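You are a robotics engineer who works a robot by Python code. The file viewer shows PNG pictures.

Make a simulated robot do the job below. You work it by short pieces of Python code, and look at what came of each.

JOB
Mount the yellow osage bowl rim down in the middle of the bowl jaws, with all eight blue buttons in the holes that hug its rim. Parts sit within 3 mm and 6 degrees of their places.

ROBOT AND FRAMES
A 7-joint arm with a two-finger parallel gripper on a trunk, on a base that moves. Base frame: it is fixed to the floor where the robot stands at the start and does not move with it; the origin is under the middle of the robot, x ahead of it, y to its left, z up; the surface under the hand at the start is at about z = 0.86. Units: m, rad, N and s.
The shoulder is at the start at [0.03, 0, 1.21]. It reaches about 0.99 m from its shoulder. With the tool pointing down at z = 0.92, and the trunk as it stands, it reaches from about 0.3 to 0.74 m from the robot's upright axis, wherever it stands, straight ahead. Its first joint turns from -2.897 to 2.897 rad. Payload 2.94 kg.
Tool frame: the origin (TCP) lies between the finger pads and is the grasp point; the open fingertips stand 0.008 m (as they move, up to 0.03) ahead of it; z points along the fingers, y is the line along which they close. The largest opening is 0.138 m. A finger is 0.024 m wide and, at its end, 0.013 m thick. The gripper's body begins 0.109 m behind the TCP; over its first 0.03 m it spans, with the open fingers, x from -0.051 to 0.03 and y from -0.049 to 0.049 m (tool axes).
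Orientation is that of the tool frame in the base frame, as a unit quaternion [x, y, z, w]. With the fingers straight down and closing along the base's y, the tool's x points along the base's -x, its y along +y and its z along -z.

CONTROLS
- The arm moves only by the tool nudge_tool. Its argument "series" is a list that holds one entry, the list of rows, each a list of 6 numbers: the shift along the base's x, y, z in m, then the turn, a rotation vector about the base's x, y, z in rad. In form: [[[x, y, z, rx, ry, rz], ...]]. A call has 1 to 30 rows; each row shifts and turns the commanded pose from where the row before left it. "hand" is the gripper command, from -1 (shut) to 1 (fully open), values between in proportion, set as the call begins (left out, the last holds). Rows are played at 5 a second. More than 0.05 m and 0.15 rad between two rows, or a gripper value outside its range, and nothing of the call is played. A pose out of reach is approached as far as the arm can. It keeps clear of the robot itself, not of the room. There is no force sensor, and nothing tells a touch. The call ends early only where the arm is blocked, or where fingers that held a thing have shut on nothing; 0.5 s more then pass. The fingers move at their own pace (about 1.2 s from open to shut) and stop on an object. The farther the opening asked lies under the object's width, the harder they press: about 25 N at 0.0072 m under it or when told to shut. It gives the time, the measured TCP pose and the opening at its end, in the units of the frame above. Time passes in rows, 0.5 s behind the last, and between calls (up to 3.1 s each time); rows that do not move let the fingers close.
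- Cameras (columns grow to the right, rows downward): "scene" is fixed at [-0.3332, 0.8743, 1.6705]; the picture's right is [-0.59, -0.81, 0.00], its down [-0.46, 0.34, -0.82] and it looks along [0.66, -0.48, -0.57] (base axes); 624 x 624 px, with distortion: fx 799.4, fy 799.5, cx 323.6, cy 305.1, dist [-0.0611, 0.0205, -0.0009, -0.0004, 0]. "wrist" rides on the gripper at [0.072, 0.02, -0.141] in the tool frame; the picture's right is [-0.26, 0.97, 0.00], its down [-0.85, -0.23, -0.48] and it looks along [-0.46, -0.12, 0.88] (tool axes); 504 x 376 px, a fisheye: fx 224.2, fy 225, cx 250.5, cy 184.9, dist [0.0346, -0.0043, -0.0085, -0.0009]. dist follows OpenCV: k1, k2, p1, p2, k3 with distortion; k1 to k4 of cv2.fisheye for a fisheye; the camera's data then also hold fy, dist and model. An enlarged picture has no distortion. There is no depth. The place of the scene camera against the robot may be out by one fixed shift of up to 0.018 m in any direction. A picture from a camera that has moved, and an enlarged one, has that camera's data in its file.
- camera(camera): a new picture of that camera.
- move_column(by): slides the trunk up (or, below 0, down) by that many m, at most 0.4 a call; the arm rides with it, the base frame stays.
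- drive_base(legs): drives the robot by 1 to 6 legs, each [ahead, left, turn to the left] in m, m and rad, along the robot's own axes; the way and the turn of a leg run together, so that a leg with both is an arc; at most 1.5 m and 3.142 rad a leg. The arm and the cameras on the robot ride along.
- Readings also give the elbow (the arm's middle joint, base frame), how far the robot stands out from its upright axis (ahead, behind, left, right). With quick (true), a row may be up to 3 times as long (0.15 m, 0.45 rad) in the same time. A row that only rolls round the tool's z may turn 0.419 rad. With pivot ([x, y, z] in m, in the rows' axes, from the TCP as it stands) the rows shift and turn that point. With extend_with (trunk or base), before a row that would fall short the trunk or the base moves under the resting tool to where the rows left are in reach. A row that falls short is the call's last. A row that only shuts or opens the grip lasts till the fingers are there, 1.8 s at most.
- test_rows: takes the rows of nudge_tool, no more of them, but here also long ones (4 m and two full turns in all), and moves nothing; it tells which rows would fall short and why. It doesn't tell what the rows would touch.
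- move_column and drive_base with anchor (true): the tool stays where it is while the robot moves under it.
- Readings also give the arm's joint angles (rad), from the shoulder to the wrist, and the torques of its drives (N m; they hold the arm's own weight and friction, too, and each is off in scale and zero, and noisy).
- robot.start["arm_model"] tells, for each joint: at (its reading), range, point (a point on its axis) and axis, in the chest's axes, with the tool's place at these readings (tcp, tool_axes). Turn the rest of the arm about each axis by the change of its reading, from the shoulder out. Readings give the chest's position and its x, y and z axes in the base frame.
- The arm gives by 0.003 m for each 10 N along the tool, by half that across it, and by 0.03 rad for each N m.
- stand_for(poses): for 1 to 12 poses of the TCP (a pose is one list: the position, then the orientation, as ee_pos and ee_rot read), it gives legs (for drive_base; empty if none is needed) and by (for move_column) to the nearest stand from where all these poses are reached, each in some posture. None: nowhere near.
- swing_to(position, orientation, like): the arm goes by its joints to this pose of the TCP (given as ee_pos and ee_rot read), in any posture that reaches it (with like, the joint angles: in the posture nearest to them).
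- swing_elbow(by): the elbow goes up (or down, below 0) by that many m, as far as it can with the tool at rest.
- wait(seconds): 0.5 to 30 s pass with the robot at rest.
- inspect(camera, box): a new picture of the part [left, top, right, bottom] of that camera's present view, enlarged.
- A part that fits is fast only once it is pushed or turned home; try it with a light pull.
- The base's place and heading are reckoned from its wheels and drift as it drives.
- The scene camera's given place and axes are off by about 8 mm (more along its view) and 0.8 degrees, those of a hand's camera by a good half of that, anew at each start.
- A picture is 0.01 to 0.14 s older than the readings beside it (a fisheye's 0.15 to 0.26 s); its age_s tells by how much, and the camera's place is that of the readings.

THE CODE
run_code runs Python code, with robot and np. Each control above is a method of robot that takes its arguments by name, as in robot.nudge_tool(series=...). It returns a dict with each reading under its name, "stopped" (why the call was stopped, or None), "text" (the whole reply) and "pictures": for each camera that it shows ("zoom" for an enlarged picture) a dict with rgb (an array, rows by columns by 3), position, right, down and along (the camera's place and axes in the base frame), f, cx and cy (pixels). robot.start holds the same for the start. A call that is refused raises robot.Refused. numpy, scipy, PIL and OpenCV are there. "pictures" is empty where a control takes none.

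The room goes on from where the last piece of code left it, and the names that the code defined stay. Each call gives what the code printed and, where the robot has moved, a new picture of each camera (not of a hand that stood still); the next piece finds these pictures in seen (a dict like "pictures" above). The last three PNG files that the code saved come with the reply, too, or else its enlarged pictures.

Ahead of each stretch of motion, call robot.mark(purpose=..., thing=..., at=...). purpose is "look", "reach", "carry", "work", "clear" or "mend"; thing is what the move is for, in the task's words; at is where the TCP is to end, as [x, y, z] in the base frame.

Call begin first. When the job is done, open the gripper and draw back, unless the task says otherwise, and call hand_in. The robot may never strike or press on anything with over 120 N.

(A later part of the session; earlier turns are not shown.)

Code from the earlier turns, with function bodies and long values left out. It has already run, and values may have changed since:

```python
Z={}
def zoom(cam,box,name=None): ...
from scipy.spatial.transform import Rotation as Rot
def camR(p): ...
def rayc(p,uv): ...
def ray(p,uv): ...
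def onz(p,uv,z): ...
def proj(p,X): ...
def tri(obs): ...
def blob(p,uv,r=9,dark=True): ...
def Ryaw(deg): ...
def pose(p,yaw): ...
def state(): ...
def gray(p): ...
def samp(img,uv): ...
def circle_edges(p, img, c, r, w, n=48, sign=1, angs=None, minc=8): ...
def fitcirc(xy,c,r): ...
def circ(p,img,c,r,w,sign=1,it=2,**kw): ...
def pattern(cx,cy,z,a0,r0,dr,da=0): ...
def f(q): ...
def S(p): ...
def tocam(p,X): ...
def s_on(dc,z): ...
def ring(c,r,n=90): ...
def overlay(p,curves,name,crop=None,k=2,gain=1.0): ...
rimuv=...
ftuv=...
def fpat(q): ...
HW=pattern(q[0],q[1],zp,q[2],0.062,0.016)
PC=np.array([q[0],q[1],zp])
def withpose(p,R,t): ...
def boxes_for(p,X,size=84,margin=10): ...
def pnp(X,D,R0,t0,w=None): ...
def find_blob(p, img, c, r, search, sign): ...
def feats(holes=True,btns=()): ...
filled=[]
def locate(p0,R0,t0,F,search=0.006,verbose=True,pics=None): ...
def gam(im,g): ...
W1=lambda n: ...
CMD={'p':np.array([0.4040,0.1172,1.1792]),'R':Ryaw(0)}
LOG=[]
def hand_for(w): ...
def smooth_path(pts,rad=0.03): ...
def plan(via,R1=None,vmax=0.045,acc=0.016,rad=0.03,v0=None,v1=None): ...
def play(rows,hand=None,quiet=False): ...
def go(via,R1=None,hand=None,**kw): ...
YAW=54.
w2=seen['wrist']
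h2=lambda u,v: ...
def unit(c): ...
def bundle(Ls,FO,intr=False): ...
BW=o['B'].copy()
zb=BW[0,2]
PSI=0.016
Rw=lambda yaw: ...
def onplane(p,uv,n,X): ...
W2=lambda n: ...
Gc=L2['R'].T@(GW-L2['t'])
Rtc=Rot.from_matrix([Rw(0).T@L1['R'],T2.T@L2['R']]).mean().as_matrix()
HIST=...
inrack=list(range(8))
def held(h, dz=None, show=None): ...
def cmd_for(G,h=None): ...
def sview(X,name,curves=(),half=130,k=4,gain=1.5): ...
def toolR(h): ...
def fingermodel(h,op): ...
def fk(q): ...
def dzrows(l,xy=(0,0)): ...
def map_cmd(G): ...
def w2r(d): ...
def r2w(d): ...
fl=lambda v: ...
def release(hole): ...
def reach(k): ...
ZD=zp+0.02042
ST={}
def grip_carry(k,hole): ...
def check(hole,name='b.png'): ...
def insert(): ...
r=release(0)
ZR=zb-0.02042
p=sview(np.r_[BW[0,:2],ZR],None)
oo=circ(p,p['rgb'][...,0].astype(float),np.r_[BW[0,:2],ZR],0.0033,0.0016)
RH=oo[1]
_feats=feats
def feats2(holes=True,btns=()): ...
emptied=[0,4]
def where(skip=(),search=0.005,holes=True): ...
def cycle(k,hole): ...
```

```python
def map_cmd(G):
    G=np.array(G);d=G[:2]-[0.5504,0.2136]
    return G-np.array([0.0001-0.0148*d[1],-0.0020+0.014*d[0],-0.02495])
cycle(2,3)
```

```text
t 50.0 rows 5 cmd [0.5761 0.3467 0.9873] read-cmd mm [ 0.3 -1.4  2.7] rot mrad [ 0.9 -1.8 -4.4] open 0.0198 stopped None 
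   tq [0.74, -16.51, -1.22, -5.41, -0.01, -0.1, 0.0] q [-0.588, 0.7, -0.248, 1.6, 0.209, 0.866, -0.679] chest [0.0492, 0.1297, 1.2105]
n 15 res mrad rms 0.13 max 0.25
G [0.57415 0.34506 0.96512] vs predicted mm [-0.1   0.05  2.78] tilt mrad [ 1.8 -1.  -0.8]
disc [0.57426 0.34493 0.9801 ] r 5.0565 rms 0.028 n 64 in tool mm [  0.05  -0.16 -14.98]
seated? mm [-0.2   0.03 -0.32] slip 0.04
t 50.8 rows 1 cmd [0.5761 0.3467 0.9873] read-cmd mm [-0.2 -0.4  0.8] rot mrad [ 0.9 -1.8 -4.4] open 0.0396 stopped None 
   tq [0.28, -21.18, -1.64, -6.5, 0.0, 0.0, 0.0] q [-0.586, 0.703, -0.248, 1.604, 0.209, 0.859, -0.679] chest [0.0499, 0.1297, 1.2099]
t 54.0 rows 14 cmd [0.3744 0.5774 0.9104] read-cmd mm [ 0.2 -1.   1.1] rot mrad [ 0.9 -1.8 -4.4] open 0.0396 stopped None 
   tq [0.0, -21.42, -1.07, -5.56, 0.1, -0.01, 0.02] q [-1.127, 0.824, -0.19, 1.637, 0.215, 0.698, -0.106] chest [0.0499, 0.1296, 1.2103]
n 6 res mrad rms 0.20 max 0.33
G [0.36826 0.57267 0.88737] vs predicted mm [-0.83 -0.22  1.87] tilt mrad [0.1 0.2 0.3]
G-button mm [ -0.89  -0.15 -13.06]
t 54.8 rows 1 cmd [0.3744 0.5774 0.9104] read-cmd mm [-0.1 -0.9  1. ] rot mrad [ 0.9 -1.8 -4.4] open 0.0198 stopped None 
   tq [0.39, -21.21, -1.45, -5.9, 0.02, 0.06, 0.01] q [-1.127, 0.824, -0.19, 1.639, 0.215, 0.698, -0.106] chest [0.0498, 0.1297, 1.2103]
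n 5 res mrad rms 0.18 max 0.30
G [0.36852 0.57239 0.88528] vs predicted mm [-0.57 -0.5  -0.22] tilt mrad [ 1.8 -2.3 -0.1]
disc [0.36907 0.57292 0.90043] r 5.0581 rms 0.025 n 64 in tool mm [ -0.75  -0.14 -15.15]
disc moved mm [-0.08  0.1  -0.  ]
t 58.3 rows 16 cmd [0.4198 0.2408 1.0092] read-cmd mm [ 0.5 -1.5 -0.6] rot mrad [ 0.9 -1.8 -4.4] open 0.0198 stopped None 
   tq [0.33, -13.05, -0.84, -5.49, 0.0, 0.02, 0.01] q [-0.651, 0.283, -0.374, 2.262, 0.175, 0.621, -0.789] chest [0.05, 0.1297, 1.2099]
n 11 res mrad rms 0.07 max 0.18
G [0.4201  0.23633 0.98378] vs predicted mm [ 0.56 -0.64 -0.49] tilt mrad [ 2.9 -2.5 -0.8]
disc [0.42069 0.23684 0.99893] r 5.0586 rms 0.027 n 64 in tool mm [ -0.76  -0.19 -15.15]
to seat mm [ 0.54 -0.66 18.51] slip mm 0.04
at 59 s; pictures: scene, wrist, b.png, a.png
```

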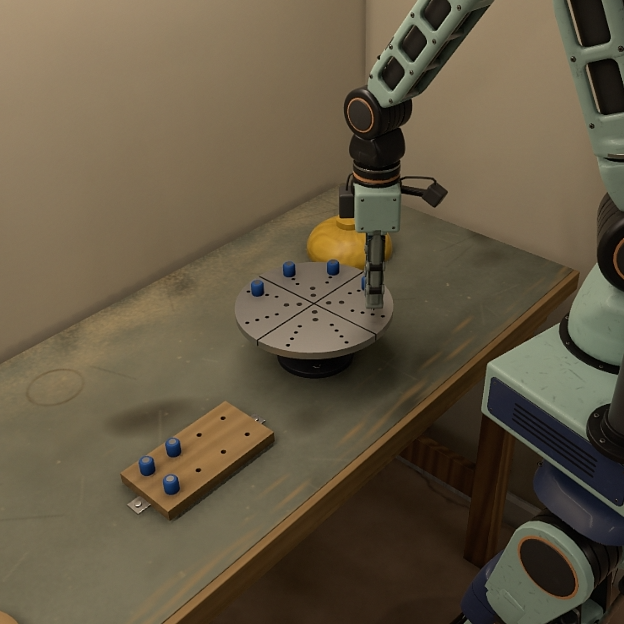

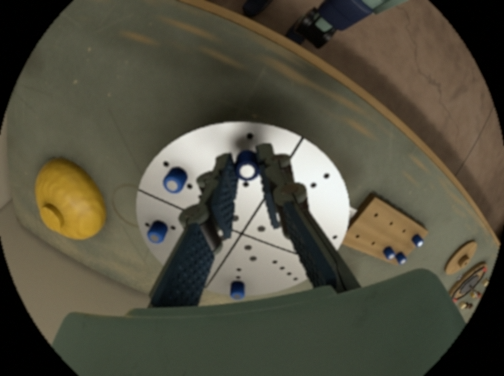

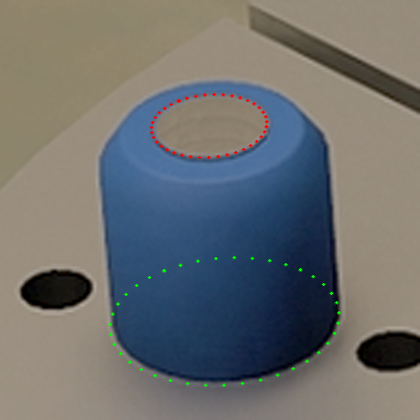

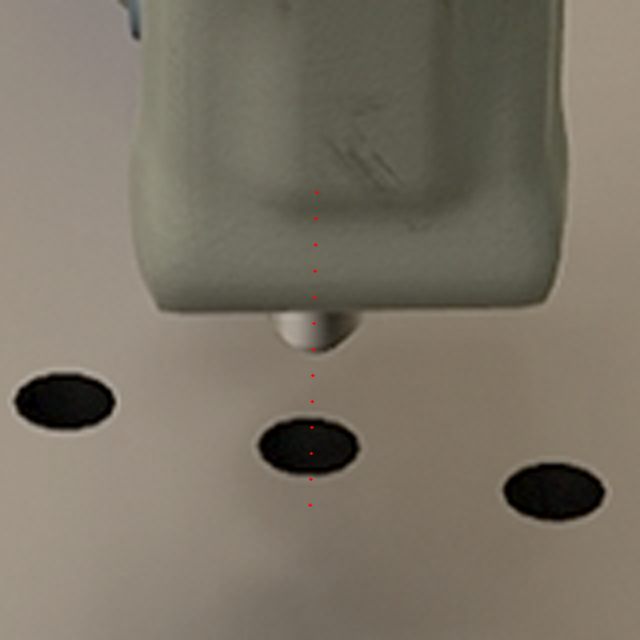

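```python
def map_cmd(G):
    G=np.array(G);d=G[:2]-[0.5504,0.2136]
    return G-np.array([0.0002-0.0165*d[1],-0.0021+0.0145*d[0],-0.025])
cycle(6,6)
```

```text
t 60.0 rows 5 cmd [0.4193 0.2415 0.9877] read-cmd mm [1.5 0.  3.5] rot mrad [-0.9 -2.7 -4.4] open 0.0198 stopped None 
   tq [0.71, -10.0, -0.45, -3.96, 0.15, -0.11, -0.05] q [-0.63, 0.328, -0.349, 2.274, 0.208, 0.564, -0.815] chest [0.0495, 0.1295, 1.21]
n 11 res mrad rms 0.06 max 0.11
G [0.4193  0.23713 0.96638] vs predicted mm [ 0.26 -0.33  3.66] tilt mrad [ 3.1 -3.  -1.7]
disc [0.41988 0.23765 0.98153] r 5.0602 rms 0.027 n 64 in tool mm [ -0.75  -0.18 -15.15]
seated? mm [-0.26  0.15  1.11] slip 0.04
t 60.8 rows 1 cmd [0.4193 0.2415 0.9877] read-cmd mm [ 0.5 -1.6  0.9] rot mrad [ 0.9 -1.8  4.5] open 0.0396 stopped None 
   tq [0.43, -13.34, -1.01, -4.81, 0.04, 0.02, -0.01] q [-0.625, 0.333, -0.344, 2.278, 0.209, 0.557, -0.826] chest [0.0499, 0.1297, 1.2099]
t 64.2 rows 15 cmd [0.4238 0.5875 0.9105] read-cmd mm [ 0.9 -1.3  0.5] rot mrad [ 0.9 -1.8  4.5] open 0.0396 stopped None 
   tq [0.03, -23.41, -1.39, -6.11, 0.07, -0.03, 0.02] q [-1.063, 0.904, -0.204, 1.473, 0.223, 0.785, -0.171] chest [0.0499, 0.1297, 1.2103]
n 7 res mrad rms 0.22 max 0.30
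G [0.41814 0.58383 0.88719] vs predicted mm [0.27 0.26 1.69] tilt mrad [ 1.5 -1.1  7.7]
G-button mm [  0.2    0.34 -13.24]
t 65.0 rows 1 cmd [0.4238 0.5875 0.9105] read-cmd mm [ 0.7 -1.2  0.8] rot mrad [ 0.9 -1.8  4.5] open 0.0201 stopped None 
   tq [0.13, -22.35, -1.73, -6.4, -0.01, 0.07, 0.03] q [-1.063, 0.904, -0.204, 1.473, 0.225, 0.784, -0.171] chest [0.0498, 0.1297, 1.2103]
n 6 res mrad rms 0.19 max 0.27
G [0.41817 0.58406 0.88518] vs predicted mm [ 0.3   0.49 -0.32] tilt mrad [ 3.6 -2.4  7.6]
disc [0.41803 0.58352 0.90043] r 5.0531 rms 0.028 n 64 in tool mm [  0.53  -0.19 -15.25]
disc moved mm [0.09 0.03 0.  ]
t 68.0 rows 13 cmd [0.5166 0.3869 1.0092] read-cmd mm [ 1.4 -0.7 -0.4] rot mrad [ 0.9 -1.8  4.5] open 0.0201 stopped None 
   tq [1.06, -18.33, -1.55, -6.71, 0.08, -0.04, -0.05] q [-0.749, 0.593, -0.286, 1.738, 0.213, 0.838, -0.581] chest [0.0498, 0.1297, 1.2097]
n 13 res mrad rms 0.21 max 0.38
G [0.51477 0.38392 0.98316] vs predicted mm [ 0.78 -0.38 -1.01] tilt mrad [ 3.6 -2.4  7.4]
disc [0.51462 0.3834  0.99841] r 5.0506 rms 0.028 n 64 in tool mm [  0.51  -0.18 -15.25]
to seat mm [ 0.74 -0.33 17.99] slip mm 0.02
at 69 s; pictures: scene, wrist, b.png, a.png
```

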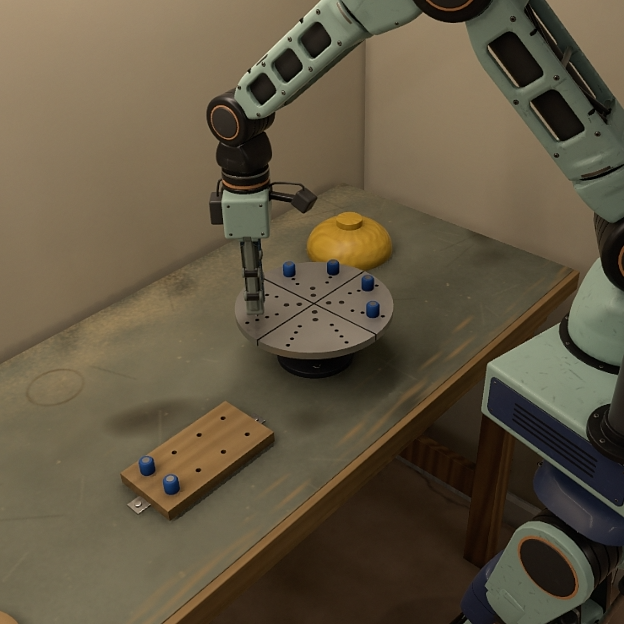

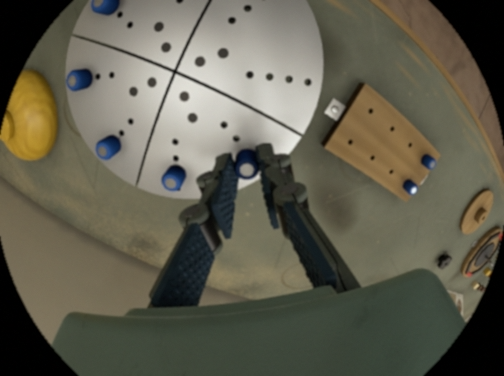

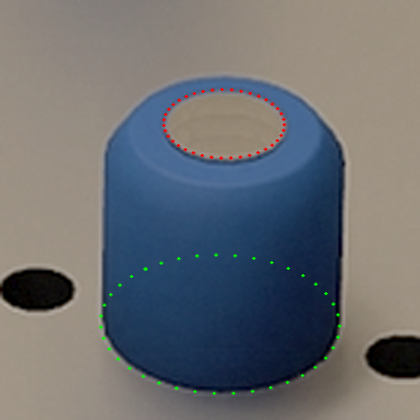

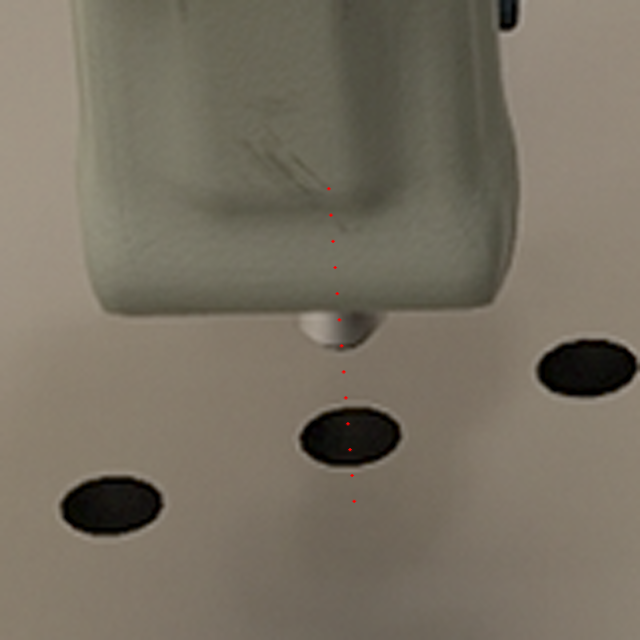

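```python
cycle(3,4)
```

```text
t 69.8 rows 5 cmd [0.5159 0.3872 0.9882] read-cmd mm [ 1.1 -0.5  4.3] rot mrad [ 0.9 -6.3  1.8] open 0.0201 stopped None 
   tq [0.99, -15.9, -1.17, -5.24, 0.05, 0.04, -0.05] q [-0.74, 0.623, -0.276, 1.749, 0.222, 0.796, -0.586] chest [0.0495, 0.1294, 1.2098]
n 12 res mrad rms 0.18 max 0.37
G [0.51406 0.38414 0.96495] vs predicted mm [ 0.81 -0.49  1.78] tilt mrad [ 2.9 -1.8  7.2]
disc [0.51392 0.38363 0.98021] r 5.0504 rms 0.027 n 64 in tool mm [  0.5   -0.18 -15.25]
seated? mm [ 0.03 -0.09 -0.21] slip 0.03
t 70.6 rows 1 cmd [0.5159 0.3872 0.9882] read-cmd mm [ 0.1 -1.4 -0.3] rot mrad [ 0.9 -1.8  1.8] open 0.04 stopped None 
   tq [0.38, -19.67, -1.62, -6.31, 0.01, 0.03, 0.0] q [-0.738, 0.625, -0.274, 1.751, 0.223, 0.792, -0.588] chest [0.0499, 0.1297, 1.2097]
t 73.8 rows 14 cmd [0.3659 0.6216 0.9105] read-cmd mm [ 1.1 -0.6 -0.3] rot mrad [-2.7  0.9  2.7] open 0.0396 stopped None 
   tq [0.29, -22.42, -1.5, -6.16, 0.04, -0.03, 0.03] q [-1.189, 0.897, -0.216, 1.489, 0.239, 0.784, -0.063] chest [0.0501, 0.1298, 1.211]
n 6 res mrad rms 0.14 max 0.23
G [0.35951 0.61584 0.88816] vs predicted mm [ 0.11 -1.01  2.66] tilt mrad [-0.7  2.1  6. ]
G-button mm [  0.03  -0.91 -12.27]
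t 74.5 rows 1 cmd [0.3659 0.6216 0.9105] read-cmd mm [ 1.1 -0.5 -0.3] rot mrad [-0.9  1.8  2.7] open 0.02 stopped None 
   tq [0.34, -22.31, -1.83, -6.19, -0.03, 0.1, 0.03] q [-1.187, 0.897, -0.216, 1.489, 0.239, 0.784, -0.065] chest [0.0501, 0.1298, 1.211]
n 6 res mrad rms 0.14 max 0.22
G [0.35962 0.61604 0.88544] vs predicted mm [ 0.21 -0.81 -0.06] tilt mrad [-0.1  3.   6. ]
disc [0.36011 0.61644 0.90043] r 5.0614 rms 0.029 n 64 in tool mm [ -0.61  -0.17 -14.99]
disc moved mm [ 0.62 -0.32  0.  ]
t 78.0 rows 15 cmd [0.4056 0.3116 1.0094] read-cmd mm [ 0.8 -1.8  0.3] rot mrad [-2.7  0.9  2.7] open 0.02 stopped None 
   tq [0.54, -13.33, -0.87, -5.29, 0.05, -0.04, 0.0] q [-0.82, 0.312, -0.347, 2.211, 0.171, 0.644, -0.593] chest [0.0501, 0.1297, 1.2105]
n 6 res mrad rms 0.10 max 0.11
G [0.40389 0.30719 0.98423] vs predicted mm [-0.33 -0.21 -0.21] tilt mrad [-1.2  2.7  5.2]
disc [0.40437 0.30763 0.99921] r 5.0597 rms 0.029 n 64 in tool mm [ -0.63  -0.14 -14.99]
to seat mm [-0.41 -0.15 18.79] slip mm 0.03
at 78 s; pictures: scene, wrist, b.png, a.png
```

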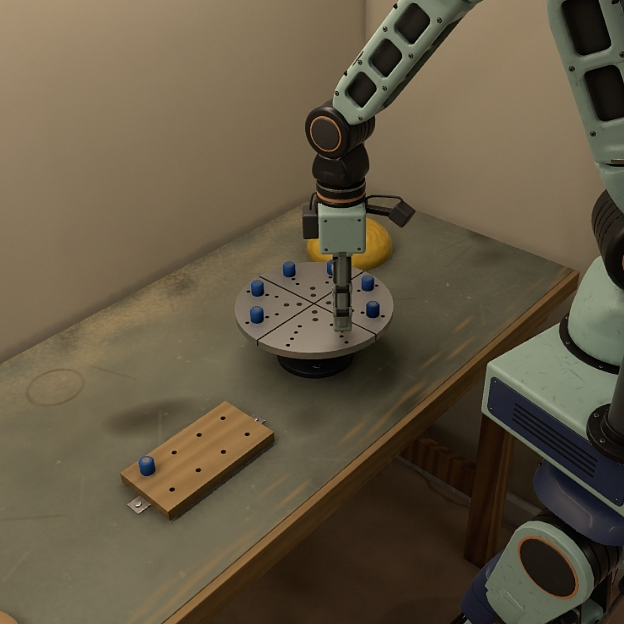

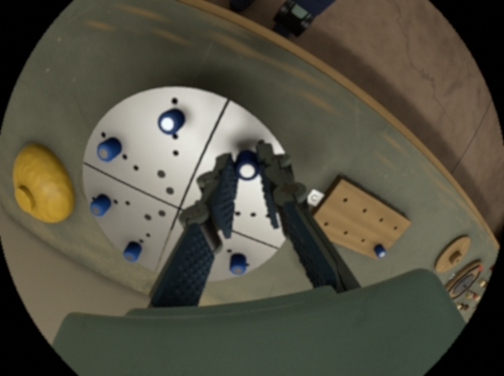

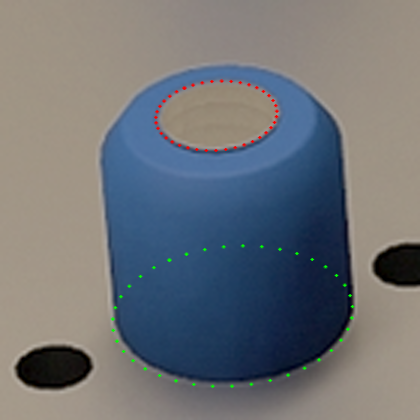

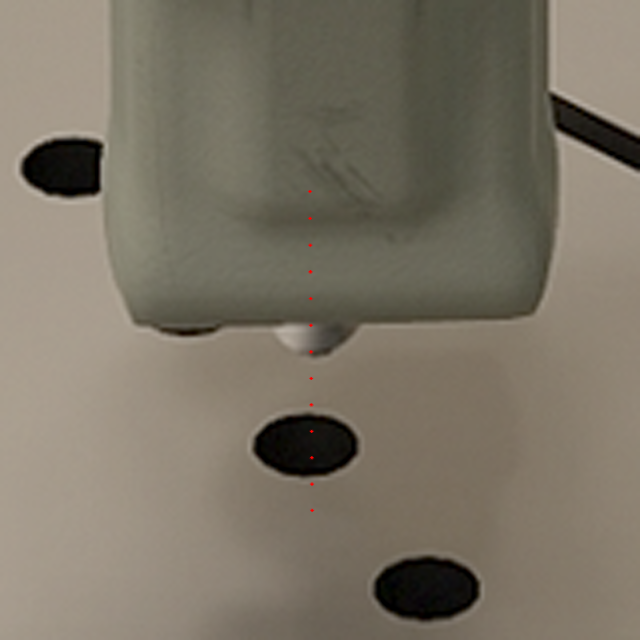

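```python
TOP={}
def measure_tops():
    for i in filled:
        c=np.r_[HW[i,2,:2],ZD];p=sview(c,None)
        im=p['rgb'].astype(float)
        oo=circ(p,im[...,0]-im[...,2],c,0.005,0.0018,sign=-1)
        if oo is not None and oo[3]>=44 and oo[2]<0.15:
            TOP[i]=oo[0];print('top',i,((oo[0]-c)*1000).round(2),round(oo[1]*1000,2),round(oo[2],3))
        else: print('top',i,'hidden')
measure_tops()
def feats2(holes=True,btns=()):
    F=[]
    for i in range(8):
        for j in range(4):
            if i in filled and j==2: continue
            F.append((('h',i,j),HW[i,j],0.00315,1))
    for i in TOP: F.append((('T',i),TOP[i],0.005,-1))
    for k in btns: F.append((('b',k),BW[k],0.005,-1))
    for k in emptied: F.append((('R',k),np.r_[BW[k,:2],ZR],RH,1))
    return F
h=where();held(h,ST['dz']);ST['e']=h['disc']-np.r_[HW[4,2,:2],ZD];print(ST['e']*1000)
assert np.linalg.norm(ST['e'][:2])<0.001
cycle(7,5)
```

```text
top 1 hidden
top 0 [-0.12 -0.07  0.  ] 4.99 0.039
top 2 [-0.01  0.29  0.  ] 5.02 0.034
top 7 [-0.39 -0.07  0.  ] 5.01 0.033
top 3 [-0.38  0.18  0.  ] 5.04 0.036
top 6 [-0.16 -0.12  0.  ] 5.02 0.028
n 20 res mrad rms 0.14 max 0.30
G [0.4039  0.30713 0.984  ] vs predicted mm [-0.32 -0.27 -0.43] tilt mrad [-0.4  1.   5.6]
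disc [0.40435 0.30755 0.99899] r 5.0616 rms 0.029 n 64 in tool mm [ -0.61  -0.13 -14.99]
[-0.42065 -0.23296 18.57126]
t 79.6 rows 5 cmd [0.4061 0.3118 0.9879] read-cmd mm [-1.1 -0.3  2.6] rot mrad [-0.9  1.8  2.7] open 0.02 stopped None 
   tq [0.7, -10.15, -0.51, -4.04, 0.17, -0.21, -0.04] q [-0.829, 0.363, -0.36, 2.22, 0.223, 0.593, -0.641] chest [0.0493, 0.1303, 1.2083]
n 21 res mrad rms 0.15 max 0.31
G [0.40421 0.30724 0.96763] vs predicted mm [-0.42 -0.39  4.77] tilt mrad [-0.9  1.8  6.2]
disc [0.40468 0.30768 0.98262] r 5.0608 rms 0.029 n 64 in tool mm [ -0.63  -0.13 -14.99]
seated? mm [-0.09 -0.1   2.2 ] slip 0.04
t 80.4 rows 1 cmd [0.4061 0.3118 0.9879] read-cmd mm [ 0.7 -0.9 -0.1] rot mrad [-0.9  1.8  2.7] open 0.0402 stopped None 
   tq [0.29, -14.07, -1.26, -5.01, -0.02, 0.03, 0.02] q [-0.826, 0.368, -0.356, 2.222, 0.227, 0.585, -0.646] chest [0.0498, 0.1306, 1.2081]
t 83.5 rows 14 cmd [0.4149 0.6316 0.9105] read-cmd mm [ 1.  -0.8 -0.3] rot mrad [-0.9  1.8  2.7] open 0.0402 stopped None 
   tq [0.72, -23.91, -1.61, -6.37, 0.07, -0.01, -0.05] q [-1.126, 0.979, -0.237, 1.318, 0.258, 0.874, -0.122] chest [0.0497, 0.1306, 1.2082]
n 8 res mrad rms 0.23 max 0.34
G [0.40809 0.62675 0.88865] vs predicted mm [-0.1  -0.81  3.15] tilt mrad [-4.1  2.2  5.7]
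G-button mm [ -0.17  -0.71 -11.78]
t 84.3 rows 1 cmd [0.4149 0.6316 0.9105] read-cmd mm [ 0.9 -0.9 -0.3] rot mrad [0.  0.  2.7] open 0.0199 stopped None 
   tq [0.59, -23.79, -1.86, -6.6, 0.03, 0.07, -0.02] q [-1.126, 0.979, -0.237, 1.319, 0.258, 0.874, -0.122] chest [0.0497, 0.1306, 1.2082]
n 7 res mrad rms 0.21 max 0.33
G [0.40836 0.62703 0.88481] vs predicted mm [ 0.17 -0.54 -0.69] tilt mrad [0.1 1.4 5.9]
disc [0.40865 0.62728 0.90043] r 5.0471 rms 0.028 n 64 in tool mm [ -0.37  -0.09 -15.62]
disc moved mm [ 0.39 -0.19  0.  ]
t 87.6 rows 14 cmd [0.4457 0.3718 1.0088] read-cmd mm [ 0.1 -1.3 -0.3] rot mrad [-0.9  1.8  2.7] open 0.0199 stopped None 
   tq [0.59, -15.71, -1.36, -6.26, 0.03, 0.16, 0.02] q [-0.866, 0.452, -0.339, 1.991, 0.216, 0.733, -0.548] chest [0.0509, 0.1287, 1.2087]
n 22 res mrad rms 0.14 max 0.28
G [0.44309 0.36738 0.98338] vs predicted mm [-0.16 -0.76 -0.42] tilt mrad [1.3 1.2 6. ]
disc [0.44338 0.36762 0.999  ] r 5.0499 rms 0.028 n 64 in tool mm [ -0.36  -0.1  -15.62]
to seat mm [-0.22 -0.74 18.58] slip mm 0.02
at 88 s; pictures: scene, wrist, b.png, a.png
```

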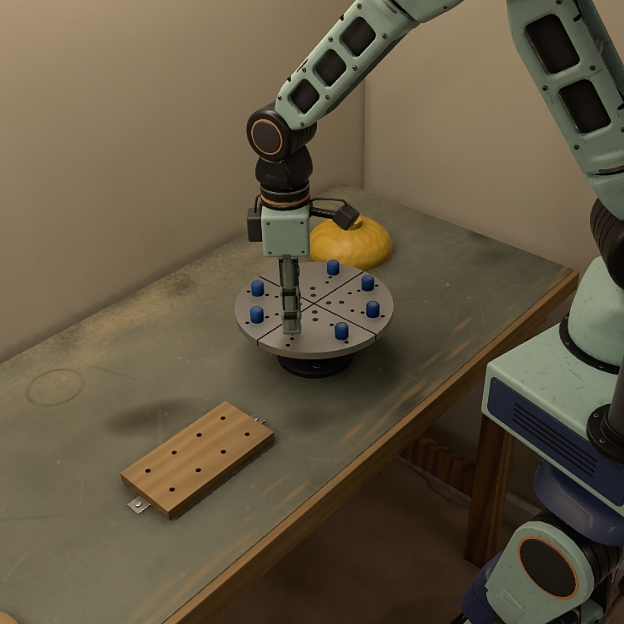

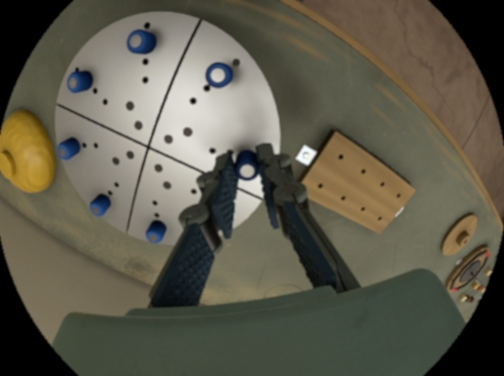

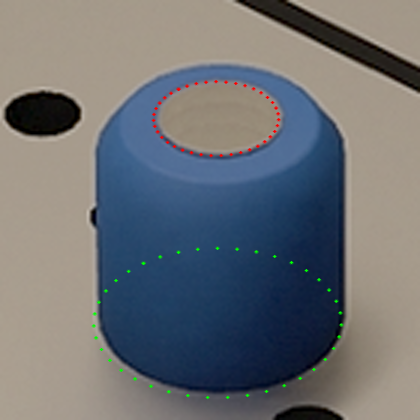

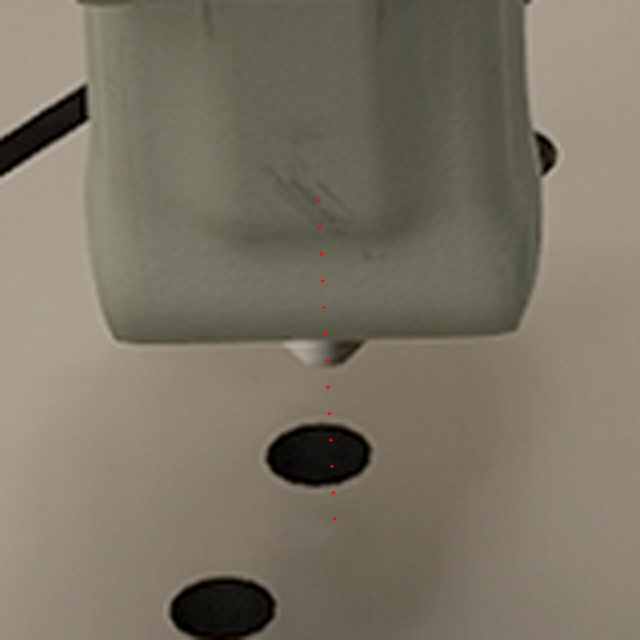

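```python
ok=insert()
if ok:
    r=release(5)
ZT=ZR-0.018
p=S(Z['s_bowl'])
X=onz(p,rimuv,ZT);qb,rms=fitcirc(X[:,:2],[0.72,0.05],0.083);print(qb,rms)
for zt in (0.930,0.931,0.932):
    X=onz(p,ftuv,zt);q2,rms=fitcirc(X[:,:2],[0.72,0.05],0.025);print(zt,q2,rms)
pe=map_cmd([qb[0],qb[1],0.920]);p0=CMD['p'].copy();zc=1.015+0.025
rows_b=plan([[p0[0],p0[1],zc],[pe[0],pe[1],zc],pe],rad=[0.028,0.07],v0=0.014,v1=0.008)
print(robot.test_rows(series=[rows_b.tolist()])['text'])
pl=map_cmd([PC[0],PC[1],1.06])
print(robot.test_rows(series=[[fl(pe-p0)+[0,0,0],[0,0,0.16,0,0,0],fl(pl-pe-[0,0,0.16])+[0,0,0]]])['text'])
```

```text
t 89.3 rows 5 cmd [0.4459 0.3725 0.9872] read-cmd mm [-0.9 -0.7  4. ] rot mrad [ 0.9 -1.8  1.8] open 0.0199 stopped None 
   tq [0.77, -12.31, -0.68, -4.47, 0.16, -0.09, -0.05] q [-0.85, 0.489, -0.319, 2.0, 0.236, 0.688, -0.562] chest [0.0497, 0.1297, 1.2102]
n 22 res mrad rms 0.21 max 0.57
G [0.44284 0.36822 0.96481] vs predicted mm [-0.63 -0.65  2.59] tilt mrad [1.5 0.9 5.7]
disc [0.44313 0.36845 0.98043] r 5.0505 rms 0.028 n 64 in tool mm [ -0.36  -0.1  -15.62]
seated? mm [-0.47  0.1   0.01] slip 0.02
t 90.1 rows 1 cmd [0.4459 0.3725 0.9872] read-cmd mm [-0.3 -1.5  0.6] rot mrad [0.  0.  1.8] open 0.0395 stopped None 
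   tq [0.4, -16.33, -1.51, -5.43, 0.02, -0.09, -0.01] q [-0.848, 0.494, -0.318, 2.002, 0.239, 0.681, -0.564] chest [0.0502, 0.1302, 1.21]
[0.72327 0.0499  0.08288] 0.2771436020414671
0.93 [0.72455 0.04847 0.02505] 0.154305863639468
0.931 [0.7231  0.04958 0.02501] 0.1540889115866148
0.932 [0.72164 0.05069 0.02498] 0.15387198317266618
every row is in reach
every row is in reach
at 90 s; pictures: scene, wrist, 496_zoom.png, 497_zoom.png, 498_zoom.png
```

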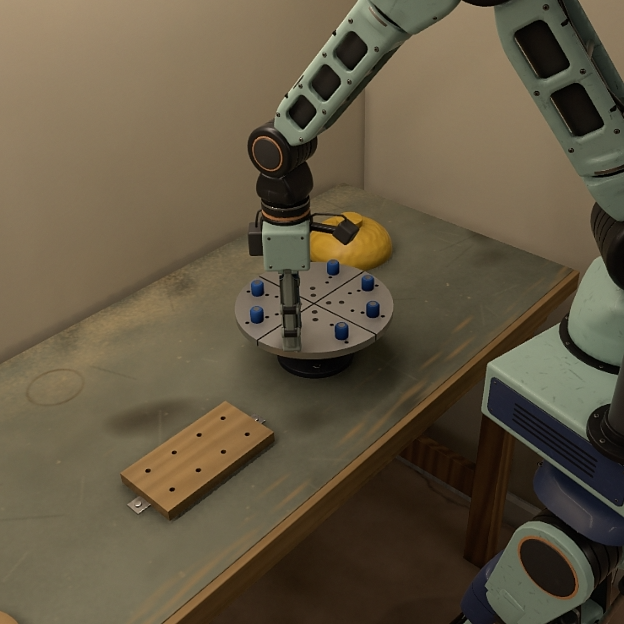

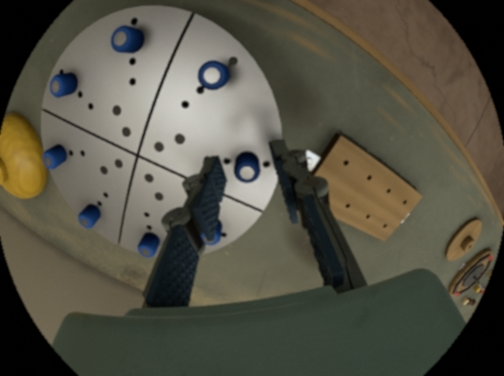

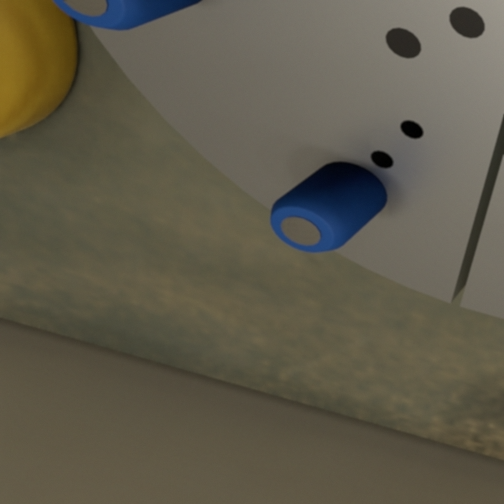

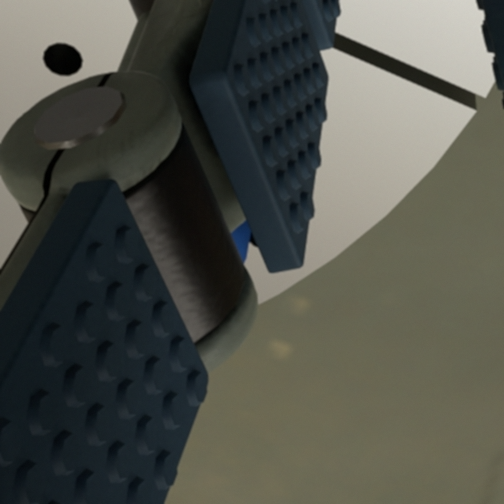

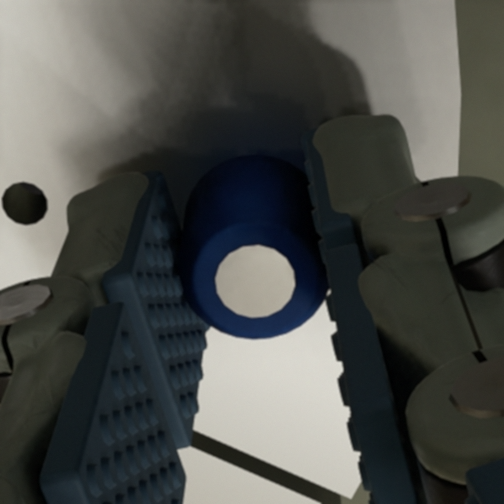

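```python
robot.mark(purpose='reach',thing='yellow osage bowl',at=fl(pe))
r=play(rows_b,hand=hand_for(0.074))
measure_tops()
h=where()
pz=zoom('wrist',[190,105,310,225]);p=withpose(pz,h['L']['R'],h['L']['t'])
FC=np.array([0.7231,0.0496,0.931])
overlay(p,[ring(FC,0.025),ring(FC-[0,0,0.013],0.025)],'c.png',None,2,1.3)
print((h['G']-FC)*1000)
_=sview(FC,'a.png',[ring(FC,0.025)],half=160,k=3,gain=1.2);_=check(5)
```

```text
t 94.0 rows 17 cmd [0.7204 0.0495 0.945 ] read-cmd mm [-1.6  0.3 -0.3] rot mrad [0. 0. 0.] open 0.0736 stopped None 
   tq [0.07, -25.84, -2.22, -7.11, 0.05, -0.04, -0.05] q [-0.042, 1.056, -0.339, 1.075, 0.339, 1.063, -1.243] chest [0.049, 0.1307, 1.2093]
top 1 [0.03 0.44 0.  ] 5.01 0.026
top 0 [-0.12 -0.07  0.  ] 4.99 0.039
top 2 [-0.02  0.3   0.  ] 5.01 0.038
top 7 [-0.38 -0.07  0.  ] 5.01 0.036
top 3 [-0.37  0.17  0.  ] 5.02 0.039
top 6 [-0.16 -0.12  0.  ] 5.02 0.027
top 4 [-0.17 -0.25  0.  ] 5.02 0.033
top 5 [-0.44  0.09  0.  ] 5.01 0.028
n 2 res mrad rms 0.00 max 0.00
few features, predicted pose used
G [0.72328 0.04986 0.92   ] vs predicted mm [0. 0. 0.] tilt mrad [0. 0. 0.]
[  0.1778    0.26288 -11.     ]
at 94 s; pictures: scene, wrist, c.png, a.png, b.png
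```

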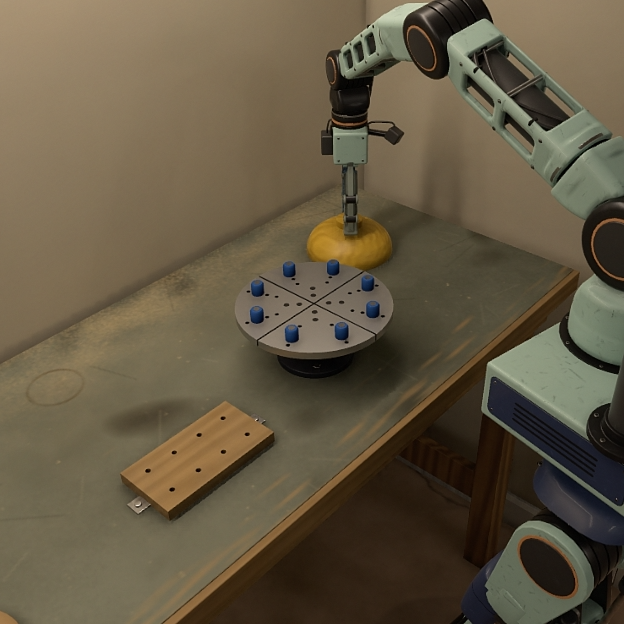

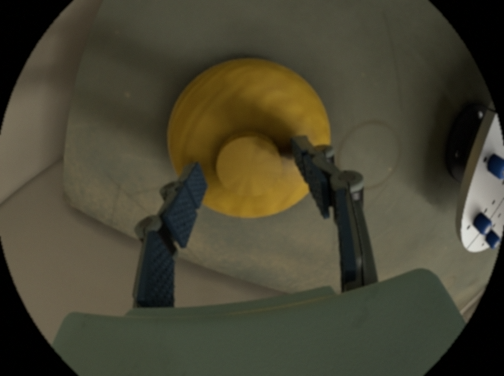

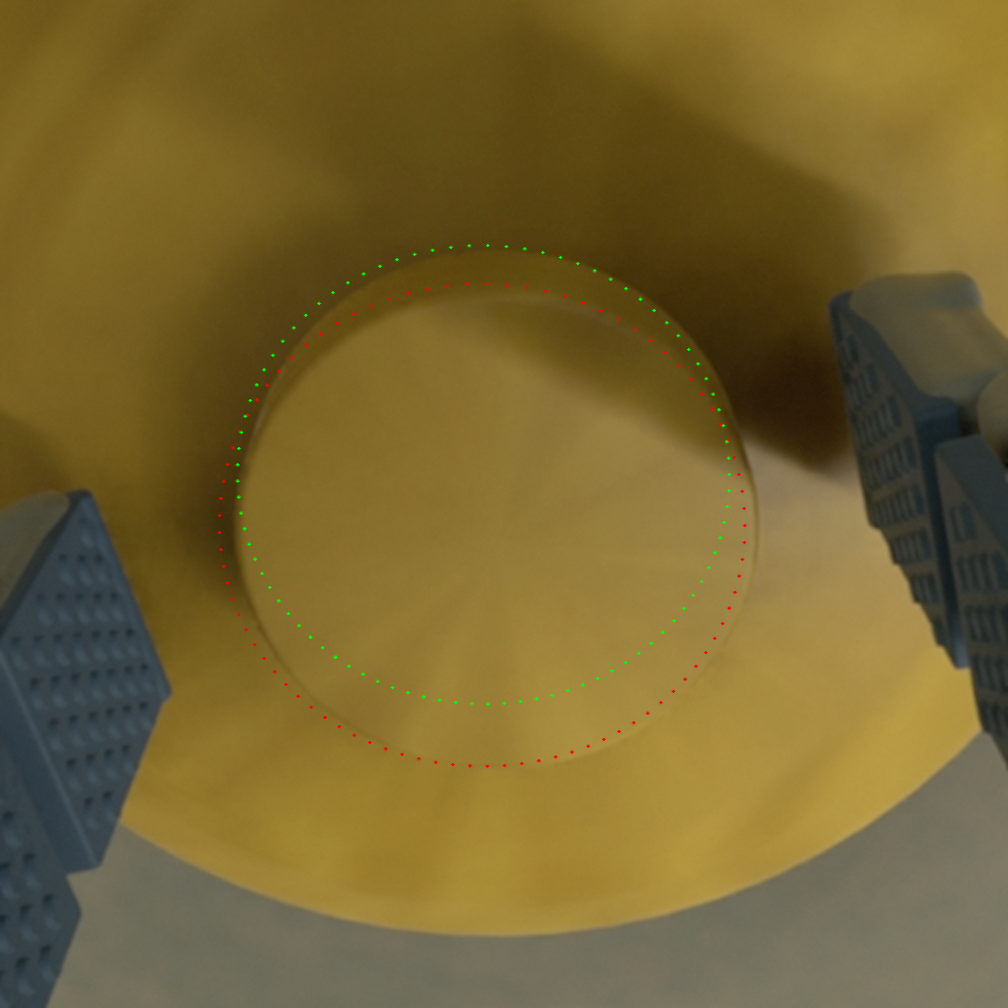

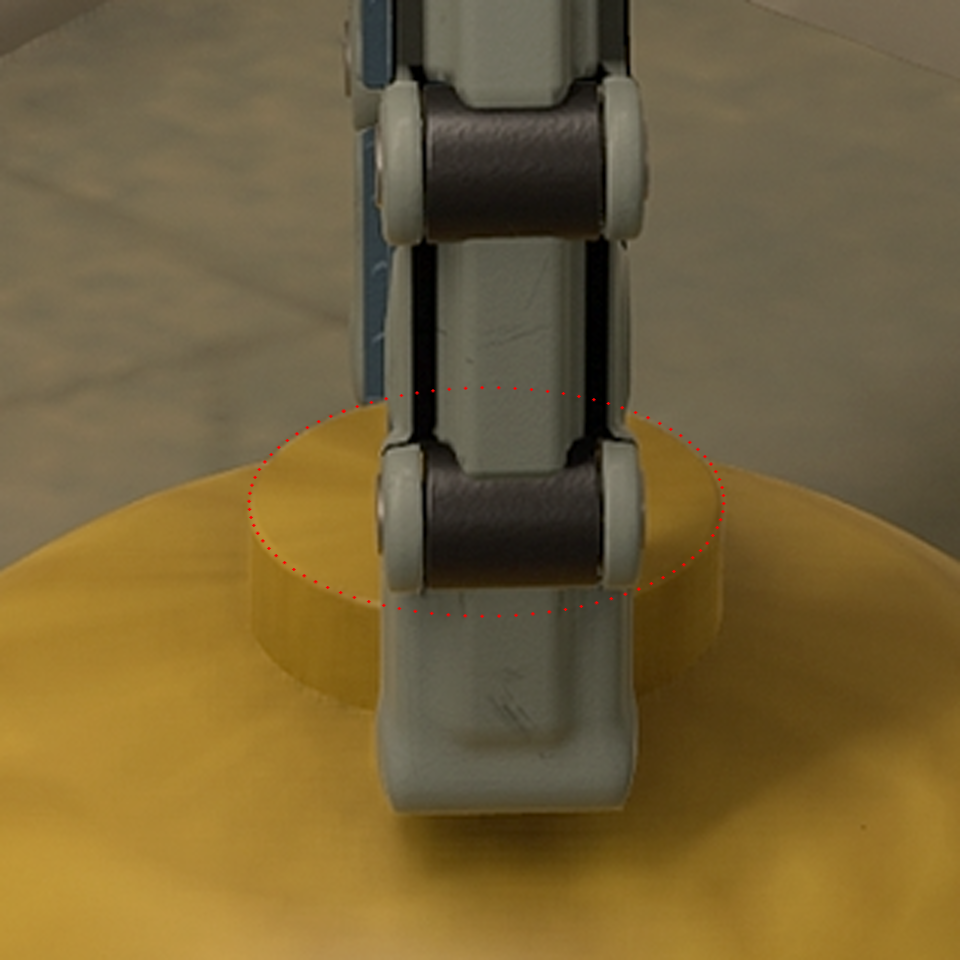

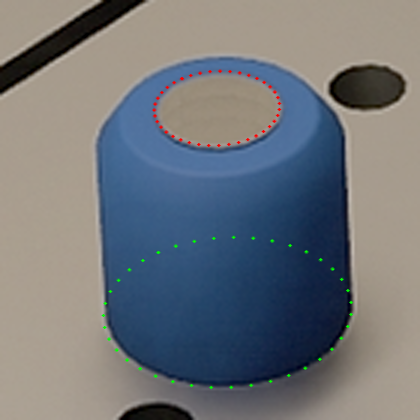

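```python
d=w2r(Rw(YAW)@np.array([-0.0006,0.0011,0.001]))
r=play([np.r_[d,0,0,0],np.zeros(6)],hand=-1)
h=where()
pz=zoom('wrist',[190,105,310,225]);p=withpose(pz,h['L']['R'],h['L']['t']);Z['w_foot0']=p
FCp=np.r_[h['G'][:2],0.931]
overlay(p,[ring(FCp,0.025),ring(FCp-[0,0,0.013],0.025)],'c.png',None,2,1.3)
Z['w_bowl0']=withpose(zoom('wrist',[150,40,350,240]),h['L']['R'],h['L']['t'])
p=S(zoom('scene',[298,190,402,294]));Z['s_bowl1']=p
overlay(p,[ring(FC,0.025),ring([qb[0],qb[1],ZT],qb[2],200)],'a.png',None,2,1.2)
hb0=h
```

```text
t 95.0 rows 2 cmd [0.7198 0.0506 0.944 ] read-cmd mm [ 0.6 -0.3  0.9] rot mrad [-0.9 -2.7  0. ] open 0.0497 stopped None 
   tq [0.38, -22.08, -2.32, -6.39, -0.08, -0.22, 0.04] q [-0.044, 1.049, -0.337, 1.084, 0.337, 1.056, -1.243] chest [0.0487, 0.1308, 1.2094]
n 2 res mrad rms 0.00 max 0.00
few features, predicted pose used
G [0.72272 0.05098 0.919  ] vs predicted mm [0. 0. 0.] tilt mrad [0. 0. 0.]
at 95 s; pictures: scene, wrist, c.png, a.png
```

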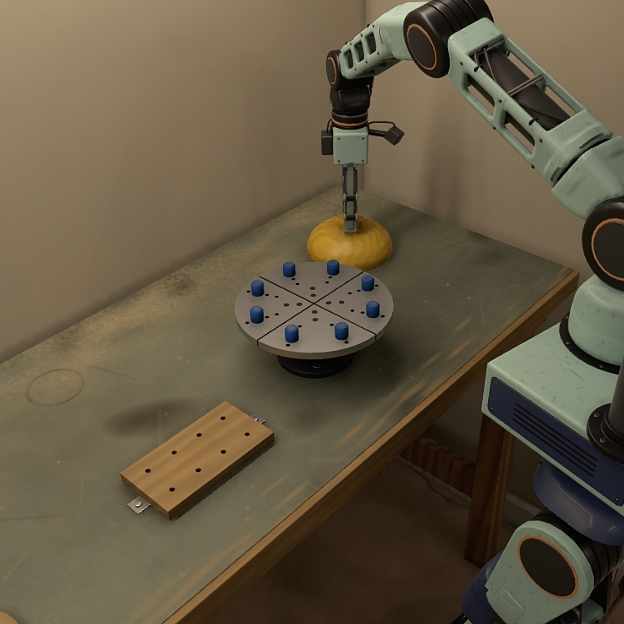

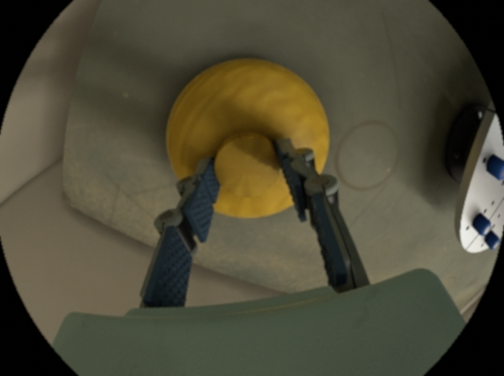

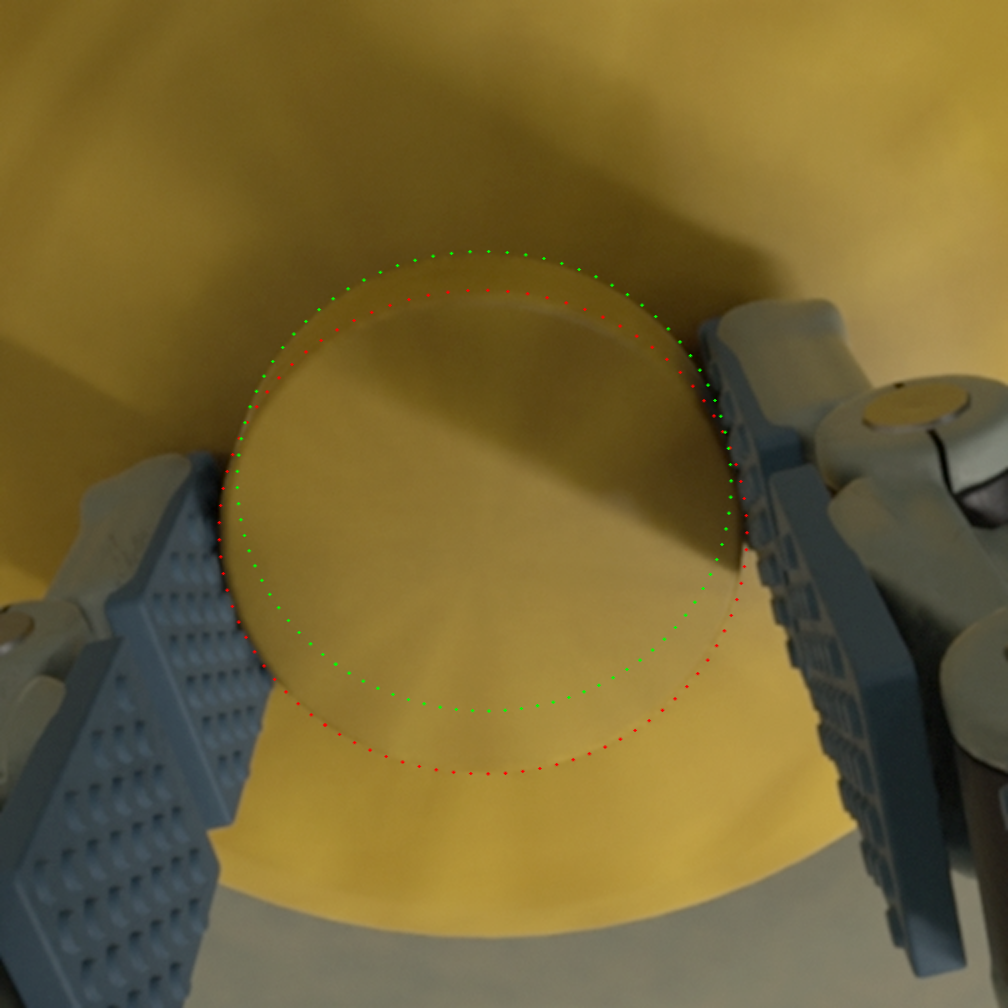

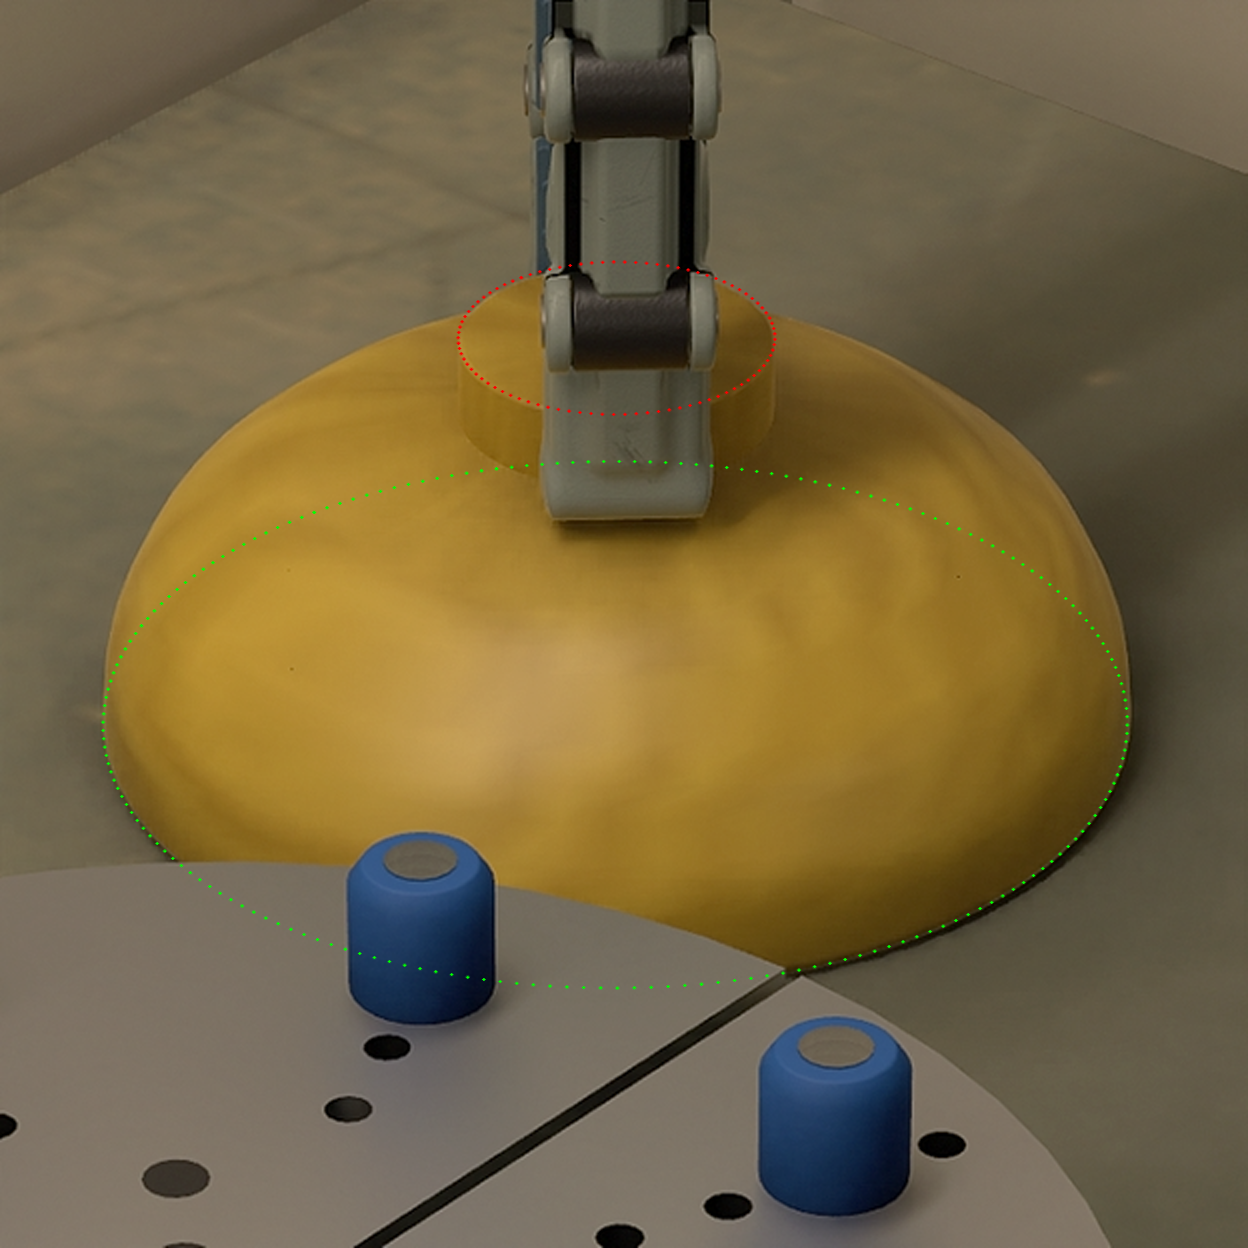

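```python
RC=np.mean([TOP[i] for i in range(8)],0);print((RC-PC)*1000)
pe=map_cmd([RC[0],RC[1],1.045]);p0=CMD['p'].copy();zc=1.072+0.025
robot.mark(purpose='carry',thing='yellow osage bowl',at=fl(map_cmd([RC[0],RC[1],1.018])))
r=go([[p0[0],p0[1],zc],[pe[0],pe[1],zc],pe],rad=[0.08,0.025],vmax=0.036,v0=0.007,v1=0.006)
rw=robot.wait(seconds=0.5)
h=where()
pz=zoom('wrist',[190,105,310,225]);p=withpose(pz,h['L']['R'],h['L']['t']);Z['w_foot1']=p
FCp=h['G']+[0,0,0.011]
overlay(p,[ring(FCp,0.025),ring(FCp-[0,0,0.013],0.025)],'c.png',None,2,1.3)
p=withpose(zoom('wrist',[150,40,350,240]),h['L']['R'],h['L']['t']);Z['w_bowl1']=p
overlay(p,[ring(FCp-[0,0,0.069],0.083,200)],'b.png',None,2,1.1)
p=S(zoom('scene',[249,205,379,335]));Z['s_bowl2']=p
overlay(p,[ring(FCp,0.025),ring(FCp-[0,0,0.069],0.083,200)],'a.png',None,2,1.2)
print((h['G']-RC)*1000)
```

```text
[-0.2033   0.06181 20.42   ]
t 99.2 rows 19 cmd [0.4982 0.2941 1.07  ] read-cmd mm [ 0.9 -1.5  0.9] rot mrad [ 0.9 -1.8  0. ] open 0.0497 stopped None 
   tq [0.54, -16.5, -1.41, -7.41, 0.01, 0.03, -0.02] q [-0.672, 0.368, -0.358, 1.902, 0.162, 0.897, -0.71] chest [0.0488, 0.1297, 1.2104]
n 11 res mrad rms 0.10 max 0.15
G [0.4969  0.29157 1.04413] vs predicted mm [-0.15  0.29 -0.87] tilt mrad [ 2.5 -1.7  5.6]
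[-0.19717  0.30802 63.71108]
at 100 s; pictures: scene, wrist, c.png, b.png, a.png
```

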